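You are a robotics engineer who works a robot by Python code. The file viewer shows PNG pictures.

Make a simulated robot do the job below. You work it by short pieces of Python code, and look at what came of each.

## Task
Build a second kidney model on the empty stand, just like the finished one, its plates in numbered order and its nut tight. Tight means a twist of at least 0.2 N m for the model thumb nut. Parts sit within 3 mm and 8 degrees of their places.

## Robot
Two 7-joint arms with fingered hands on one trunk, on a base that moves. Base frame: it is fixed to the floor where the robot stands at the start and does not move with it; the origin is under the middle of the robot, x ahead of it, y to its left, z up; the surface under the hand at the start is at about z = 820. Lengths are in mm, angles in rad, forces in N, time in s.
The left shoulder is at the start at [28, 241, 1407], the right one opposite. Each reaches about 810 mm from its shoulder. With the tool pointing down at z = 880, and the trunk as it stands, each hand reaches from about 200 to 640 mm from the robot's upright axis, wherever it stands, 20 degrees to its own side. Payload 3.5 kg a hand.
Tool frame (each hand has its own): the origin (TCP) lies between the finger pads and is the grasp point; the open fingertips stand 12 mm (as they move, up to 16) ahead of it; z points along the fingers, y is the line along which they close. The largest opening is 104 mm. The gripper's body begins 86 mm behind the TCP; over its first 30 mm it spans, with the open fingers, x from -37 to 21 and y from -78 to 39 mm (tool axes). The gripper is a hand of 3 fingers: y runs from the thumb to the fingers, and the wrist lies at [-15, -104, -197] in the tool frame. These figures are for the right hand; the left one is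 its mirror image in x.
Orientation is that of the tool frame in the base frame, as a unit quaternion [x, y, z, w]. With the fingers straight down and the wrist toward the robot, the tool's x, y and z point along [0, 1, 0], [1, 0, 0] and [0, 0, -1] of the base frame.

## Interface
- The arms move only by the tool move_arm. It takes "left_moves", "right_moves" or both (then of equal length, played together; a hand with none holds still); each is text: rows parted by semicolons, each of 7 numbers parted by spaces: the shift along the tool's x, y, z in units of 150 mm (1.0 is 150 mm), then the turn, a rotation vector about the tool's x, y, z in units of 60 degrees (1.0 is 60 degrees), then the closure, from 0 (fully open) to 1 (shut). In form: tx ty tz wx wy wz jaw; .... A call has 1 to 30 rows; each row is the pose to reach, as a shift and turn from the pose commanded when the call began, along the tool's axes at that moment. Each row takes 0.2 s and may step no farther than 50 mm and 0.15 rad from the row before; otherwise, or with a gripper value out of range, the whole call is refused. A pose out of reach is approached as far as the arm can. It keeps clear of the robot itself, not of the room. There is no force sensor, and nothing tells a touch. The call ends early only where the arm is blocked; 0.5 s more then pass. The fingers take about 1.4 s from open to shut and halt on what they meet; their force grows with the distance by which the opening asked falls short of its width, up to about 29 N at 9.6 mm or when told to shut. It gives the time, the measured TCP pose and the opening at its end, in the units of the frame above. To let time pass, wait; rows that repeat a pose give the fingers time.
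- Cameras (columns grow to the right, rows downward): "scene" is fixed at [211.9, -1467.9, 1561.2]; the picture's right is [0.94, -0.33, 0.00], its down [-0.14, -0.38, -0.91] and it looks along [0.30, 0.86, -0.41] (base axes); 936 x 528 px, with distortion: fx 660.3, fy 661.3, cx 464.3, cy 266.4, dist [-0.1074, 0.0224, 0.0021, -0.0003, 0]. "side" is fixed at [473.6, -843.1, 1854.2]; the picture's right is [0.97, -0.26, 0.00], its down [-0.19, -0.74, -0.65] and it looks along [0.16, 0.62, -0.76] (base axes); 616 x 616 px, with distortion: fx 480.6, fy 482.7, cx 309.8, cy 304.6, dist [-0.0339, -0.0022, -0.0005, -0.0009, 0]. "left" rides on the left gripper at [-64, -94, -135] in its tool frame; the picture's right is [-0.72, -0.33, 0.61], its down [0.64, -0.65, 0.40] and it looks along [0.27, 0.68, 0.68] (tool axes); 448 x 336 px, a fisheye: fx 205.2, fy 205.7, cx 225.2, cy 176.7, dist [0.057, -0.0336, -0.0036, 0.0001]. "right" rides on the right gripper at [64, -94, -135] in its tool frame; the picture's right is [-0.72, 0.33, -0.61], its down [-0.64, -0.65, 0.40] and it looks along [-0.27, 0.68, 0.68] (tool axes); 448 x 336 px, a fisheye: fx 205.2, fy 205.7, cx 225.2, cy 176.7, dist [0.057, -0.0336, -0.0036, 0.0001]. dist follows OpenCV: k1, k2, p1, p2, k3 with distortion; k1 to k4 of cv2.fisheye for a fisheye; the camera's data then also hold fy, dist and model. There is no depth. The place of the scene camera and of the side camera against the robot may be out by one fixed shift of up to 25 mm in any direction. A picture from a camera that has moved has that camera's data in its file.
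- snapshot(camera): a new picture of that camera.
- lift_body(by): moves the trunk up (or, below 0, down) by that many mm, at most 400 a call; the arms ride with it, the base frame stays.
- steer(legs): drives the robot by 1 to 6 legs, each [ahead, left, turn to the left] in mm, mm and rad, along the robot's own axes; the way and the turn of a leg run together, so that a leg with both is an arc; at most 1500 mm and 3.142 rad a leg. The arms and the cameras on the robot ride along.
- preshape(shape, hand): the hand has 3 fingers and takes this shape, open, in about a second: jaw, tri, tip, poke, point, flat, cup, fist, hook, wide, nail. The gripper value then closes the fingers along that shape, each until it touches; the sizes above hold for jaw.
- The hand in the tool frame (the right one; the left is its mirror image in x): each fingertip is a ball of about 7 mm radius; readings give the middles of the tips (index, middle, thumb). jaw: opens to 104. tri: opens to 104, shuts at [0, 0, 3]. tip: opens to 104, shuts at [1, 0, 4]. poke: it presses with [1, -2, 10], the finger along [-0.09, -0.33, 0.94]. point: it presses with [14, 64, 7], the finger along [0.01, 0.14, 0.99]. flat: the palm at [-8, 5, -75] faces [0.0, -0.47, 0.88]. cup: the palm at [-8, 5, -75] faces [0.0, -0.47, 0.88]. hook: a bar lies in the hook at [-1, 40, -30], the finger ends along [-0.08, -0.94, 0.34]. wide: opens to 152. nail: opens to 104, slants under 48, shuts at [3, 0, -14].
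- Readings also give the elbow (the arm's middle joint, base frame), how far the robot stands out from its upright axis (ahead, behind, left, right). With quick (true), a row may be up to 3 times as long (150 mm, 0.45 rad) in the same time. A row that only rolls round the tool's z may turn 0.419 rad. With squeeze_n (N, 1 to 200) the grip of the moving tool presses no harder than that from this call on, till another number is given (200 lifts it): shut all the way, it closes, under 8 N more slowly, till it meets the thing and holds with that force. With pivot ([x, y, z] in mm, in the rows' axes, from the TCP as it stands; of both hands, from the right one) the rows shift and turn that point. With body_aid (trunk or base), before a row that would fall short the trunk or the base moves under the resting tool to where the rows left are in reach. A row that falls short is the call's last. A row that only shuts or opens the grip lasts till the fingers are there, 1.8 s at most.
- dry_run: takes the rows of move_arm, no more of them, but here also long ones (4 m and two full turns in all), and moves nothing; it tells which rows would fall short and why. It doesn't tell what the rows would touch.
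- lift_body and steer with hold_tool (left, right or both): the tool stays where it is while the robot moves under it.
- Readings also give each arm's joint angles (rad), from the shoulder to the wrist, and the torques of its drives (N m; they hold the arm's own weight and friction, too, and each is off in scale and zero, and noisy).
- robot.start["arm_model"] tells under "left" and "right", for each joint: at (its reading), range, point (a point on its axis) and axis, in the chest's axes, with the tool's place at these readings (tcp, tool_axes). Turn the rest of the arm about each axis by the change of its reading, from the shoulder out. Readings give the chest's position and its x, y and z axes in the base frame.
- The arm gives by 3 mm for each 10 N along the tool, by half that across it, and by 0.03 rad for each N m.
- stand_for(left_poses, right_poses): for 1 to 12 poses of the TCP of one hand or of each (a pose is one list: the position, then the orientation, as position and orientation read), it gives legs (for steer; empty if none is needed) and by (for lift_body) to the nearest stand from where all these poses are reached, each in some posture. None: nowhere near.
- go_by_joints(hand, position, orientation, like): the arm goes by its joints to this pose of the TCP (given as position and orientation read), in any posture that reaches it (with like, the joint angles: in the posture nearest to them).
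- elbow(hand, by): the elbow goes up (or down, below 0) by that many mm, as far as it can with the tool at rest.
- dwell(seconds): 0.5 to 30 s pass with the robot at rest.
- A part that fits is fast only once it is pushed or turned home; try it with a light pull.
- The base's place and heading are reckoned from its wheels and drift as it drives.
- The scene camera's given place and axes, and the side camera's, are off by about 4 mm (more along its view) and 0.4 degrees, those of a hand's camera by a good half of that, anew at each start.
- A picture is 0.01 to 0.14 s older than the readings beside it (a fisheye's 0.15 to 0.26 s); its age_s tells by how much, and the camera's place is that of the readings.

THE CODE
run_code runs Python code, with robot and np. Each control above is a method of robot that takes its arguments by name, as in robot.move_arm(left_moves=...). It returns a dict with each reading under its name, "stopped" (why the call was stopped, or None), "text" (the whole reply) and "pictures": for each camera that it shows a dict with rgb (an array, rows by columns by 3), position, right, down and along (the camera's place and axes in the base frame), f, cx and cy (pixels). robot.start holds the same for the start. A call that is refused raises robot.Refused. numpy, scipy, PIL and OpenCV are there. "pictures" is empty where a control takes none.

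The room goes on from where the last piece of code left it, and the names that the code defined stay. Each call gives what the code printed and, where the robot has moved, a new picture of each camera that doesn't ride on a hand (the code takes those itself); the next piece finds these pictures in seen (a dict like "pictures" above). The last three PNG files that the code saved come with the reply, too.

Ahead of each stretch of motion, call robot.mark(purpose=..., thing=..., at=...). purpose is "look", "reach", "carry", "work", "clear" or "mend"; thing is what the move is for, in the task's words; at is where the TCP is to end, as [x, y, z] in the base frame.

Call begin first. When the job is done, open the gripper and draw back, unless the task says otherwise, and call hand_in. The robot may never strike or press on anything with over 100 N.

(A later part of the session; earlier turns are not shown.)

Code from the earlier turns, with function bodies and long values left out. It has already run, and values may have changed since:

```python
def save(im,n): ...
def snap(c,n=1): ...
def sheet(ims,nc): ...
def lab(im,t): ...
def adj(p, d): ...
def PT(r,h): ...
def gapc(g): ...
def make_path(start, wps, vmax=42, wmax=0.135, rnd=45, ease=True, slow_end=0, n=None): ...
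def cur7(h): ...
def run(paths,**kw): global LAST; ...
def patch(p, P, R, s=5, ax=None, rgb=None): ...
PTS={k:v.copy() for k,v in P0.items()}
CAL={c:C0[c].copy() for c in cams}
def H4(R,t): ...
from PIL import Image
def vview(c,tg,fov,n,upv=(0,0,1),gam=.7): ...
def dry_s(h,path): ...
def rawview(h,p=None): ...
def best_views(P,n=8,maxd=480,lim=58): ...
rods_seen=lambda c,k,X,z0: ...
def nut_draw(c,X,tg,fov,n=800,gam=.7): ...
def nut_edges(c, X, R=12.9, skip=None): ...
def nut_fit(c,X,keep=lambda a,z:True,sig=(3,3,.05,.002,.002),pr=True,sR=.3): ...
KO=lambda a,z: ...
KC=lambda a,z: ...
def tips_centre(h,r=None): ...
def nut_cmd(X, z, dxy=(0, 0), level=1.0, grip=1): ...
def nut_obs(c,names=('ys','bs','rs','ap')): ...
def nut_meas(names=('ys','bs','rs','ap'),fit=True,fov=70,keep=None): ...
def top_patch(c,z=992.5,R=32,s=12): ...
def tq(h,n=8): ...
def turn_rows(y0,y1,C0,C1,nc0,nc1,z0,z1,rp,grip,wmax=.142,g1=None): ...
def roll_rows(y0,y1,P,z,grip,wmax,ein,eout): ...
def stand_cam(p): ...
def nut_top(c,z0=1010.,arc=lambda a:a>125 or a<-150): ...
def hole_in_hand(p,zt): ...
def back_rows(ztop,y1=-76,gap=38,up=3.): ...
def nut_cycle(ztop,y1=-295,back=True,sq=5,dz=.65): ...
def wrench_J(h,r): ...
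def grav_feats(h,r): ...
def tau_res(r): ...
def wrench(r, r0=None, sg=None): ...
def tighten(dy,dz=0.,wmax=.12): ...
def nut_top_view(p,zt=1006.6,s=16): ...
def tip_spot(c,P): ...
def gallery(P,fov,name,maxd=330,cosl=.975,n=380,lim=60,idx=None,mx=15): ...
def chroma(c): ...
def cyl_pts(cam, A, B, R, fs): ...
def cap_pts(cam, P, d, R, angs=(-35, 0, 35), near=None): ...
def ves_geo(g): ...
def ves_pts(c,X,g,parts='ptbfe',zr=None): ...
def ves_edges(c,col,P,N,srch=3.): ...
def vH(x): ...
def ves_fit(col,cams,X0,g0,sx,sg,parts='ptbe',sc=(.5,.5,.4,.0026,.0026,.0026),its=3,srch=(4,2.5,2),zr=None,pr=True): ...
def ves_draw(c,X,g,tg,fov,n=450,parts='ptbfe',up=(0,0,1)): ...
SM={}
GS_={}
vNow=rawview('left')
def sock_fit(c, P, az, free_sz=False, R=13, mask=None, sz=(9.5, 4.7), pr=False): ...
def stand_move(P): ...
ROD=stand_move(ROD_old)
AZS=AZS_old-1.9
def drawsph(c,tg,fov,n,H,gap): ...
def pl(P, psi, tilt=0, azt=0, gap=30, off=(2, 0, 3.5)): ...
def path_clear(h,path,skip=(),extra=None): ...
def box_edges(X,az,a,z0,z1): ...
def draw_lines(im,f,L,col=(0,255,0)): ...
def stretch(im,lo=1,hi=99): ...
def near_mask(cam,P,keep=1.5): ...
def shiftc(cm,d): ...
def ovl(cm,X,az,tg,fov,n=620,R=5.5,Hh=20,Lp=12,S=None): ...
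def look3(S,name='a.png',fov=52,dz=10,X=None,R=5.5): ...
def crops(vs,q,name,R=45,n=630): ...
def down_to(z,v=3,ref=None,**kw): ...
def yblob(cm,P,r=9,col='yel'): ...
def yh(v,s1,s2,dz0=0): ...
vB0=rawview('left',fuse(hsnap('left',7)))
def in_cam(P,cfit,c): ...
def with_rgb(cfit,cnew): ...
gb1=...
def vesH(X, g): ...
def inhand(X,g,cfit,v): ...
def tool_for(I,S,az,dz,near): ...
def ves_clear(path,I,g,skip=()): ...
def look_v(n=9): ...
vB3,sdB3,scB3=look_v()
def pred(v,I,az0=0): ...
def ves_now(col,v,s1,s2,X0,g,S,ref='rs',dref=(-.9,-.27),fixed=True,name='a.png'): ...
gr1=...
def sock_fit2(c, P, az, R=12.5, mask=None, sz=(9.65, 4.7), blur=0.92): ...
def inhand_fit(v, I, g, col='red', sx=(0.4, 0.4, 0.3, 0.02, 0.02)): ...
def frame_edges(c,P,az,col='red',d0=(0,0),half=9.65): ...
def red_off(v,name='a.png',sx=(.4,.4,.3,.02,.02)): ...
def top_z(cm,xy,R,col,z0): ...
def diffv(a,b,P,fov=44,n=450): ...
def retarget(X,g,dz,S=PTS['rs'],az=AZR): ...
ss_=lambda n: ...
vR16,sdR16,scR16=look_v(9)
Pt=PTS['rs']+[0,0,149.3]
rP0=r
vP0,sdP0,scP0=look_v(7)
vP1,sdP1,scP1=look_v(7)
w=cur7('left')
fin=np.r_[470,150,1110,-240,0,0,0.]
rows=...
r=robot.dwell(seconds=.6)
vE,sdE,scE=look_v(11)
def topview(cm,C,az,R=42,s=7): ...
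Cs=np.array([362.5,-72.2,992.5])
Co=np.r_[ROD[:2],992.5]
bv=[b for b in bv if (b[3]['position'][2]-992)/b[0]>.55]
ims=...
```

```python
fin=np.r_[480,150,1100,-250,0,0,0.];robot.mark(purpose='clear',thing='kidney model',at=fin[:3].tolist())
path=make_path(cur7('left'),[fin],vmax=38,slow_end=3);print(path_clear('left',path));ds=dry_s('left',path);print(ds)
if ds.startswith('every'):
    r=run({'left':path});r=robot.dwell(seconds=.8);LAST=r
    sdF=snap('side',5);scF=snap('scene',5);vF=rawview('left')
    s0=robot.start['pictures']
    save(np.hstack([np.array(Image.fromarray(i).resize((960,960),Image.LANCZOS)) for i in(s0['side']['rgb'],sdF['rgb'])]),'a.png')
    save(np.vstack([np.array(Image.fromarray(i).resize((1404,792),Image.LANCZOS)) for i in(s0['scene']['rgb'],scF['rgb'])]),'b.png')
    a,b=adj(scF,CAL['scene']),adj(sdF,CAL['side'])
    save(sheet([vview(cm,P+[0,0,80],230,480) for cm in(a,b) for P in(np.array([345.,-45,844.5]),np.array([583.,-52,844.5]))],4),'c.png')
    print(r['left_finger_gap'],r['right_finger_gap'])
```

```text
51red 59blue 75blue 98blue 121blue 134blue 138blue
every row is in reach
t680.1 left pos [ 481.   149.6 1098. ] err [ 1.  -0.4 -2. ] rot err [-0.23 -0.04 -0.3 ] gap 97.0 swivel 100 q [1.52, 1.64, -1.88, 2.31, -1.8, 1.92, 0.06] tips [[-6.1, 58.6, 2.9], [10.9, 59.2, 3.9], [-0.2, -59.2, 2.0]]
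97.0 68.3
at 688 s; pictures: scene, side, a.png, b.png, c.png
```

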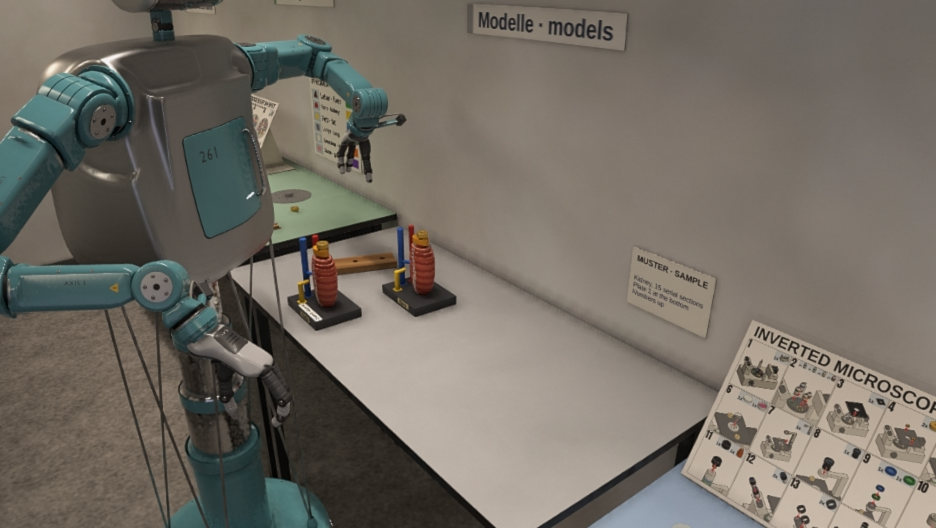

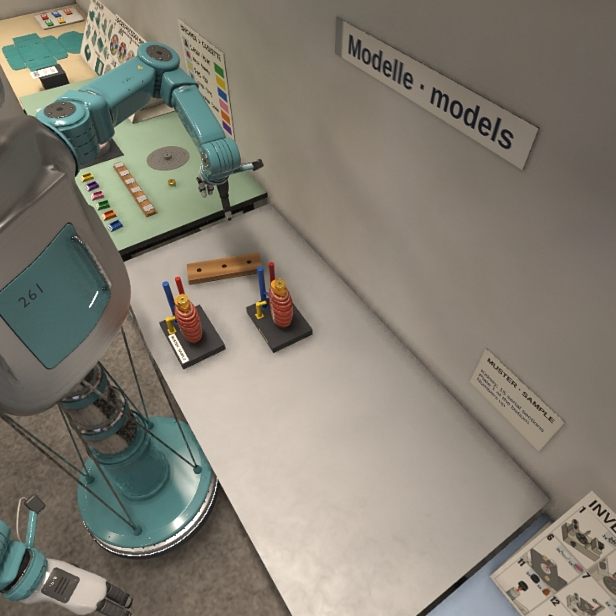

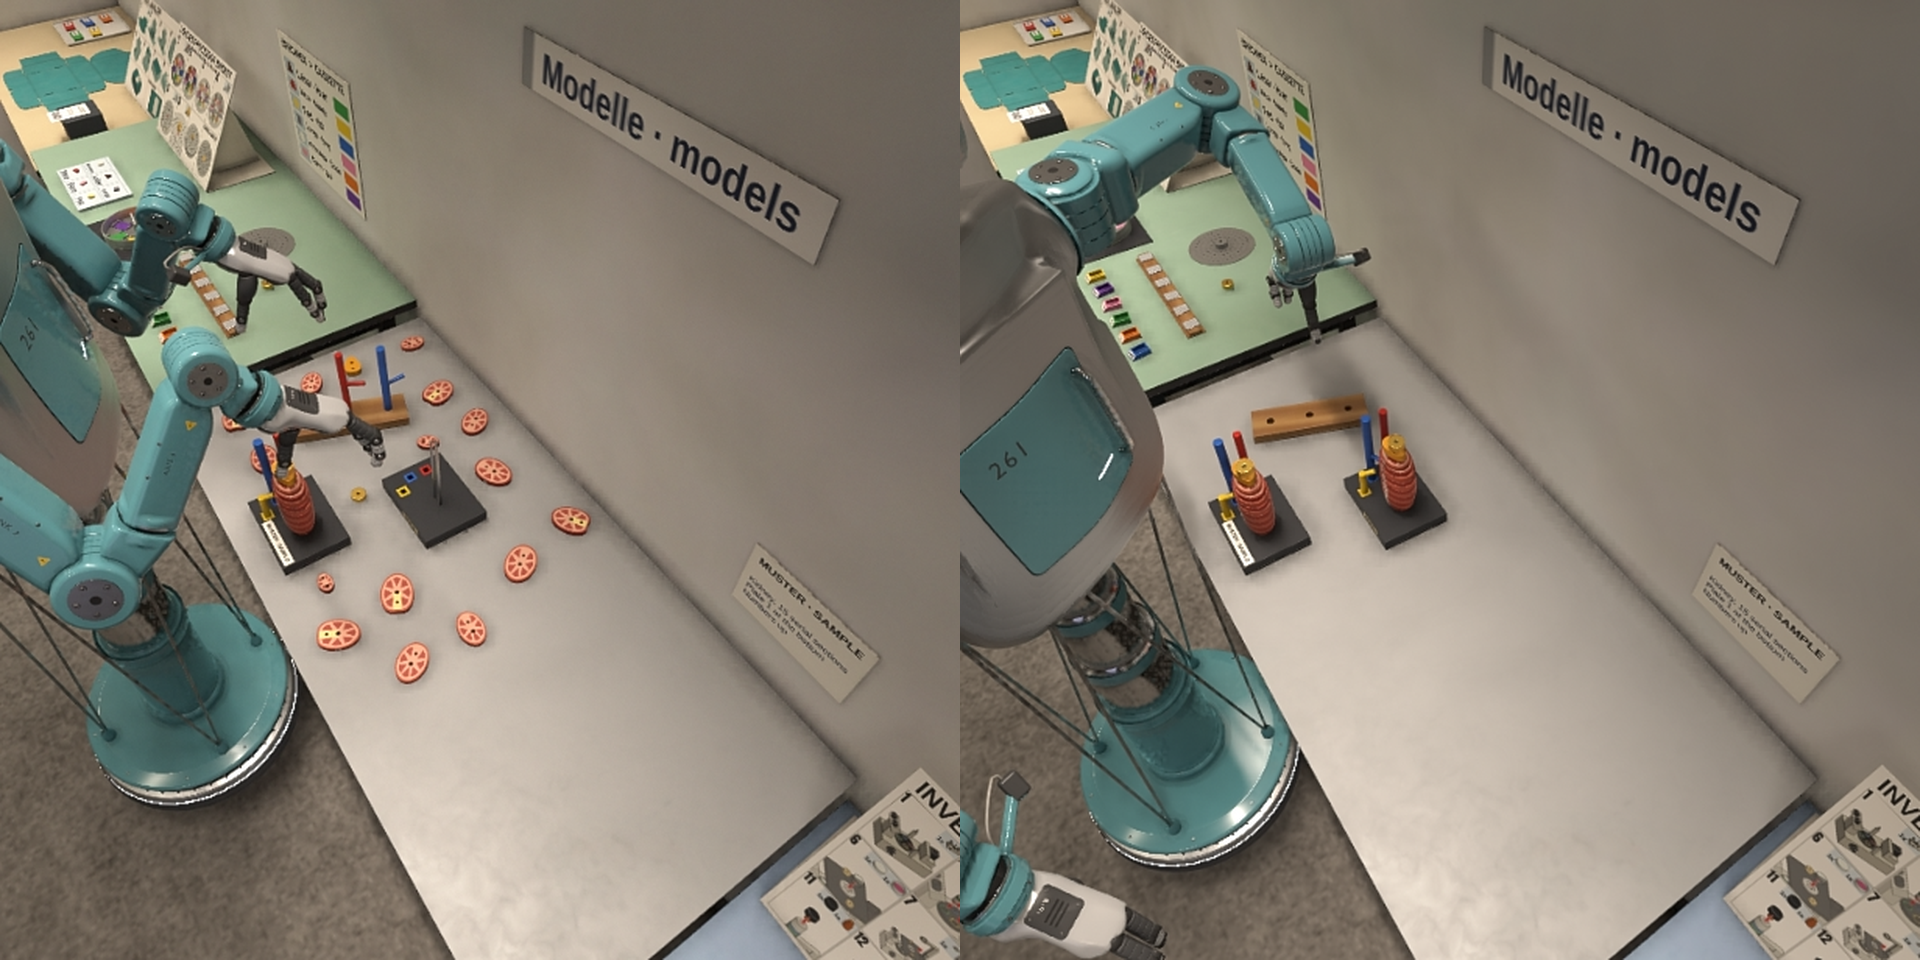

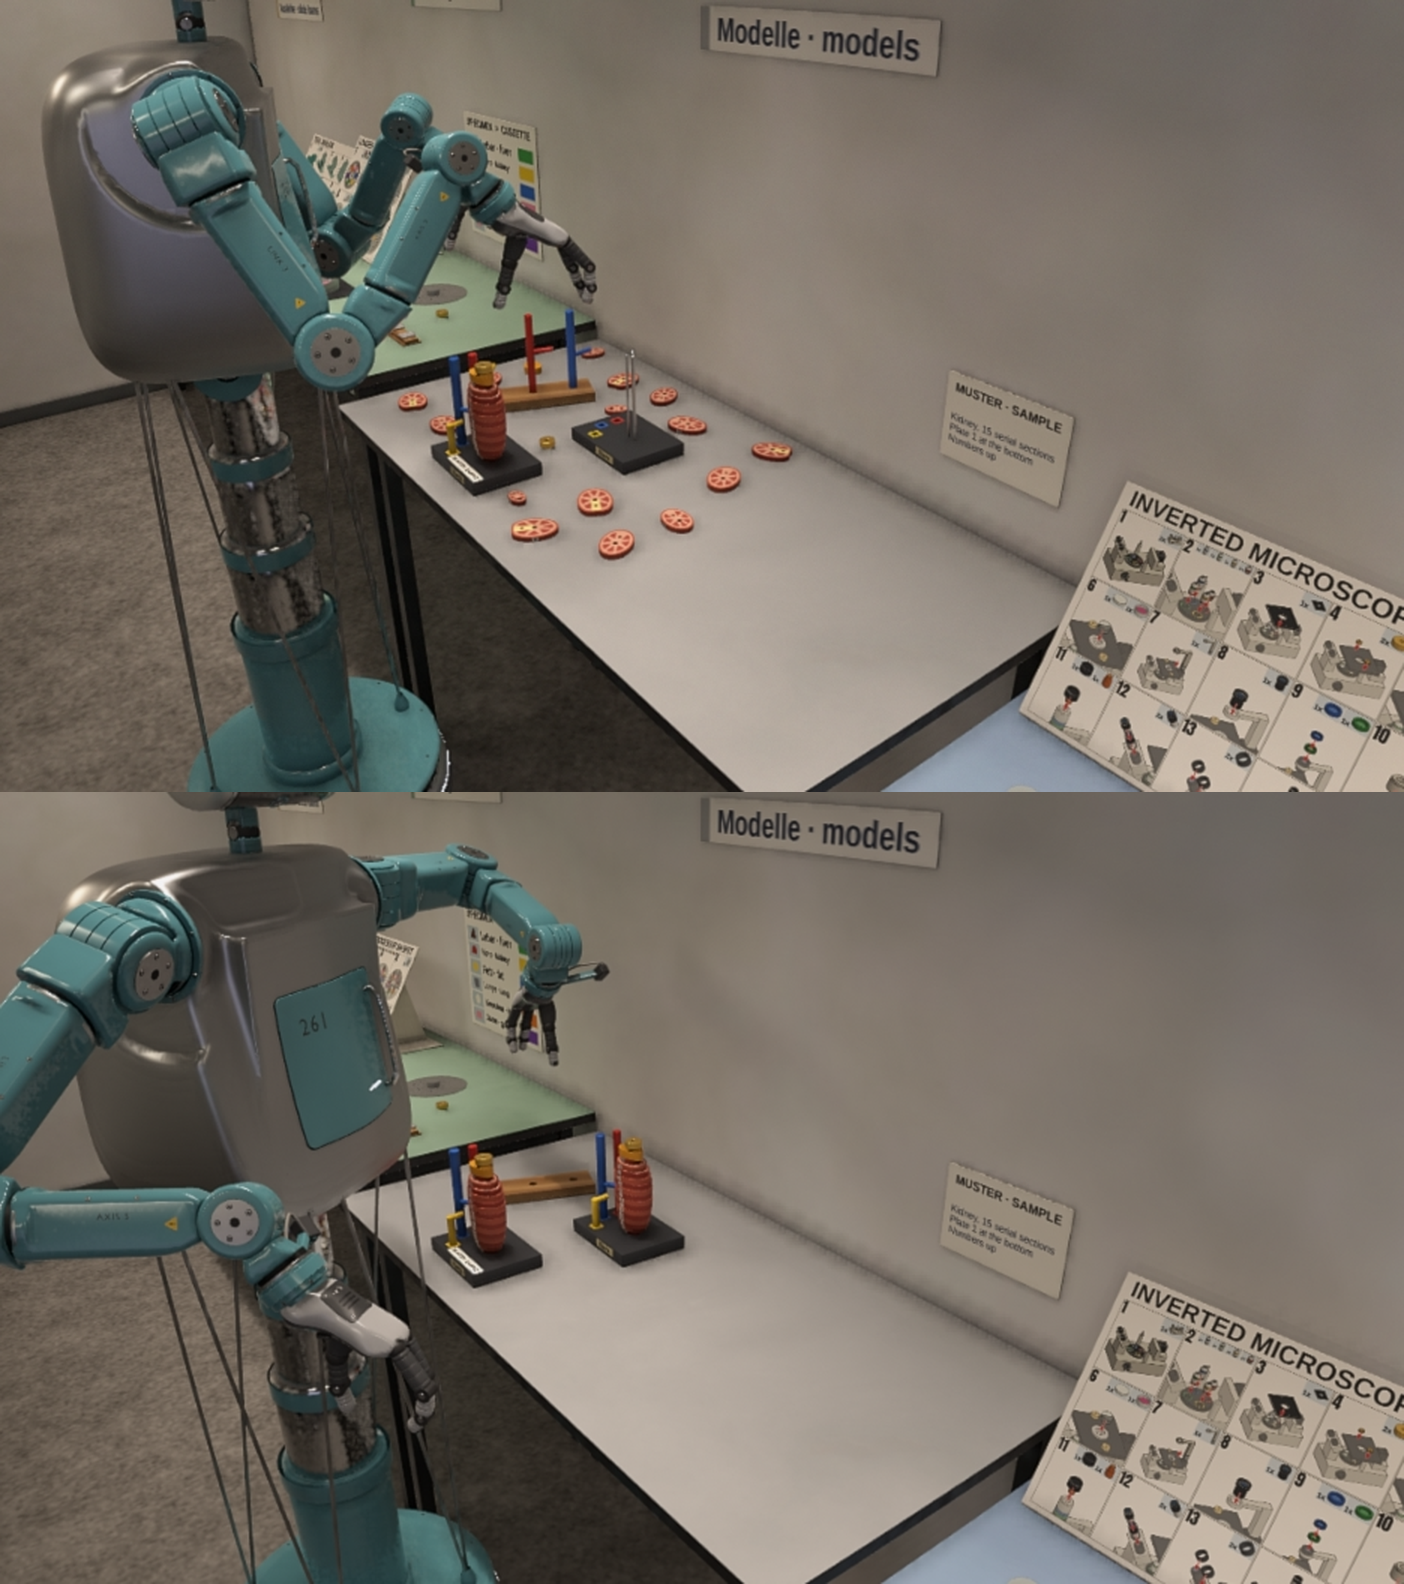

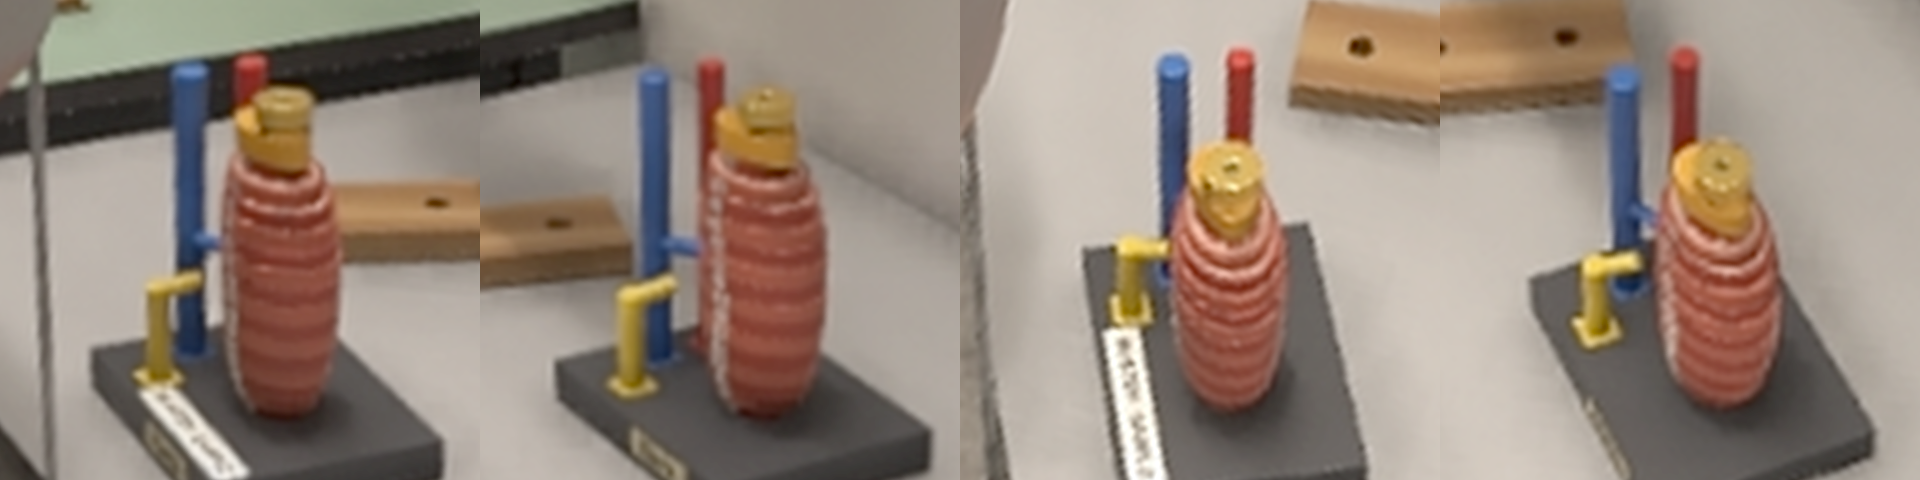

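```python
ts=[];P_=[]
for k in range(6):
    r=robot.snapshot(camera='side');ts.append((r.get('time_s'),np.round(r.get('left_joint angles',[0]),3).tolist(),r.get('left_finger_gap')));P_.append(r['pictures']['side'])
for t in ts: print(t)
a,b=adj(snap('scene',7),CAL['scene']),adj(snap('side',7),CAL['side'])
for col,k,g0,az in(('red','rs',gr1,-93.7),('blue','bs',gb1,-58.3),('yel','ys',GS_['yel'],-12)):
    g=np.array(g0);g[3]=az;X,g,cc=ves_fit(col,[vF['c'],b,a] if col!='yel' else [b,a],H4(np.eye(3),PTS[k]),g,[.3,.3,.01,.02,.02],[.2,2,1,5,.5,.5,.1],parts='ptb',zr=(95,145) if col=='red' else None,sc=(.5,.5,.4,.001,.001,.001))
d=np.abs(b['rgb'].astype(float)-sdF['rgb']).sum(2);save(np.clip(d*4,0,255).astype(np.uint8),'a.png')
print(robot.snapshot(camera='side').get('time_s'))
```

```text
(None, [0], None)
(None, [0], None)
(None, [0], None)
(None, [0], None)
(None, [0], None)
(None, [0], None)
red foot [593.23   1.85 844.56] lean [-0.22 -0.01] R,H,hb,az,sl,L,rb [  5.98 149.45  79.71 -91.29   9.08  39.86   3.42] 
   sd [0.29 0.3  0.01] [0.54 0.25] [0.12 1.18 0.96 2.63 0.5  0.5  0.1 ] n [8, 27, 25] mad 0.10
blue foot [562.24  -6.9  844.61] lean [-0.15 -0.08] R,H,hb,az,sl,L,rb [  6.66 150.19  62.38 -55.47   8.94  38.16   3.66] 
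   sd [0.27 0.3  0.01] [0.66 0.22] [0.11 1.1  0.84 3.42 0.5  0.5  0.1 ] n [7, 27, 33] mad 0.24
yel foot [542.99 -35.34 844.54] lean [ 0.48 -0.49] R,H,hb,az,sl,L,rb [  6.06  51.75  47.3  -12.17  21.31  22.85   4.09] 
   sd [0.29 0.3  0.01] [1.   0.59] [0.14 0.99 0.82 3.36 0.5  0.5  0.09] n [26, 26] mad 0.38
None
at 701 s; pictures: a.png
```

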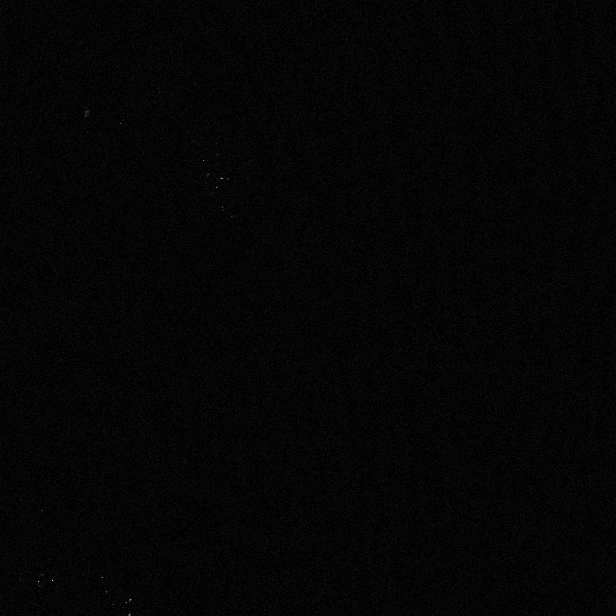

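```python
r=robot.dwell(seconds=.5);LAST=r
print(r['time_s'],wrench(r),np.round(tau_res(r),2),np.round(r['left_joint angles'],3),r['left_finger_gap'],r['left_fingertips'],PT(r,'left')[0],PT(r,'right')[0],r['stopped'])
```

```text
703.0 [-0.01 -0.1   0.46  0.01  0.   -0.02] [ 0.1  -0.22  0.05 -0.04  0.    0.08 -0.01] [ 1.524  1.634 -1.88   2.306 -1.794  1.927  0.059] 97.0 [[-6.1, 58.6, 2.9], [10.9, 59.2, 3.9], [-0.2, -59.2, 2.0]] [ 481.1  149.3 1098.4] [ 178.5 -651.7  992.9] None
at 703 s; pictures: scene, side
```

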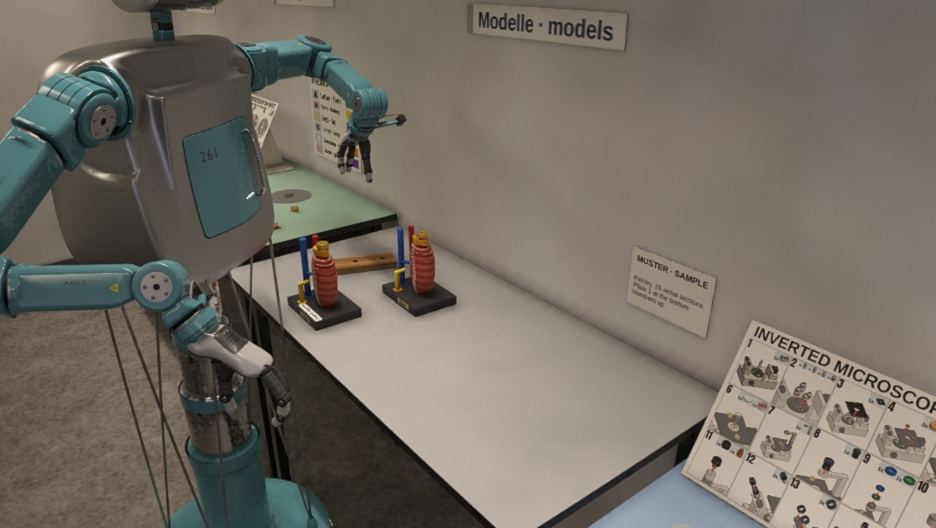

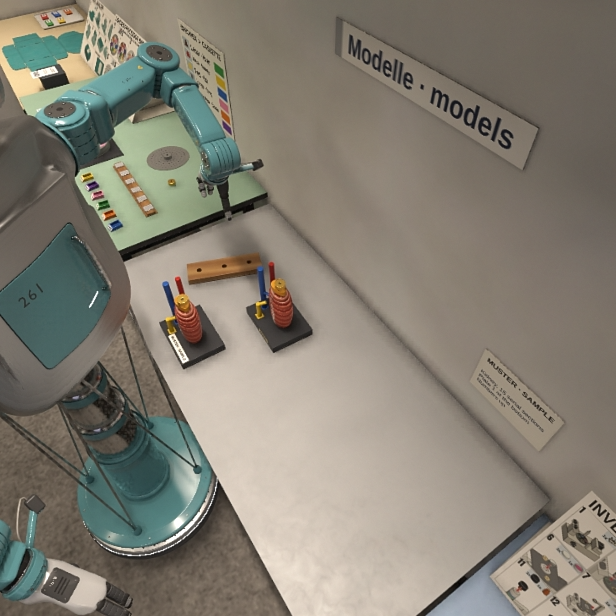

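Request:
hand_in()

```text
Handed in.
```

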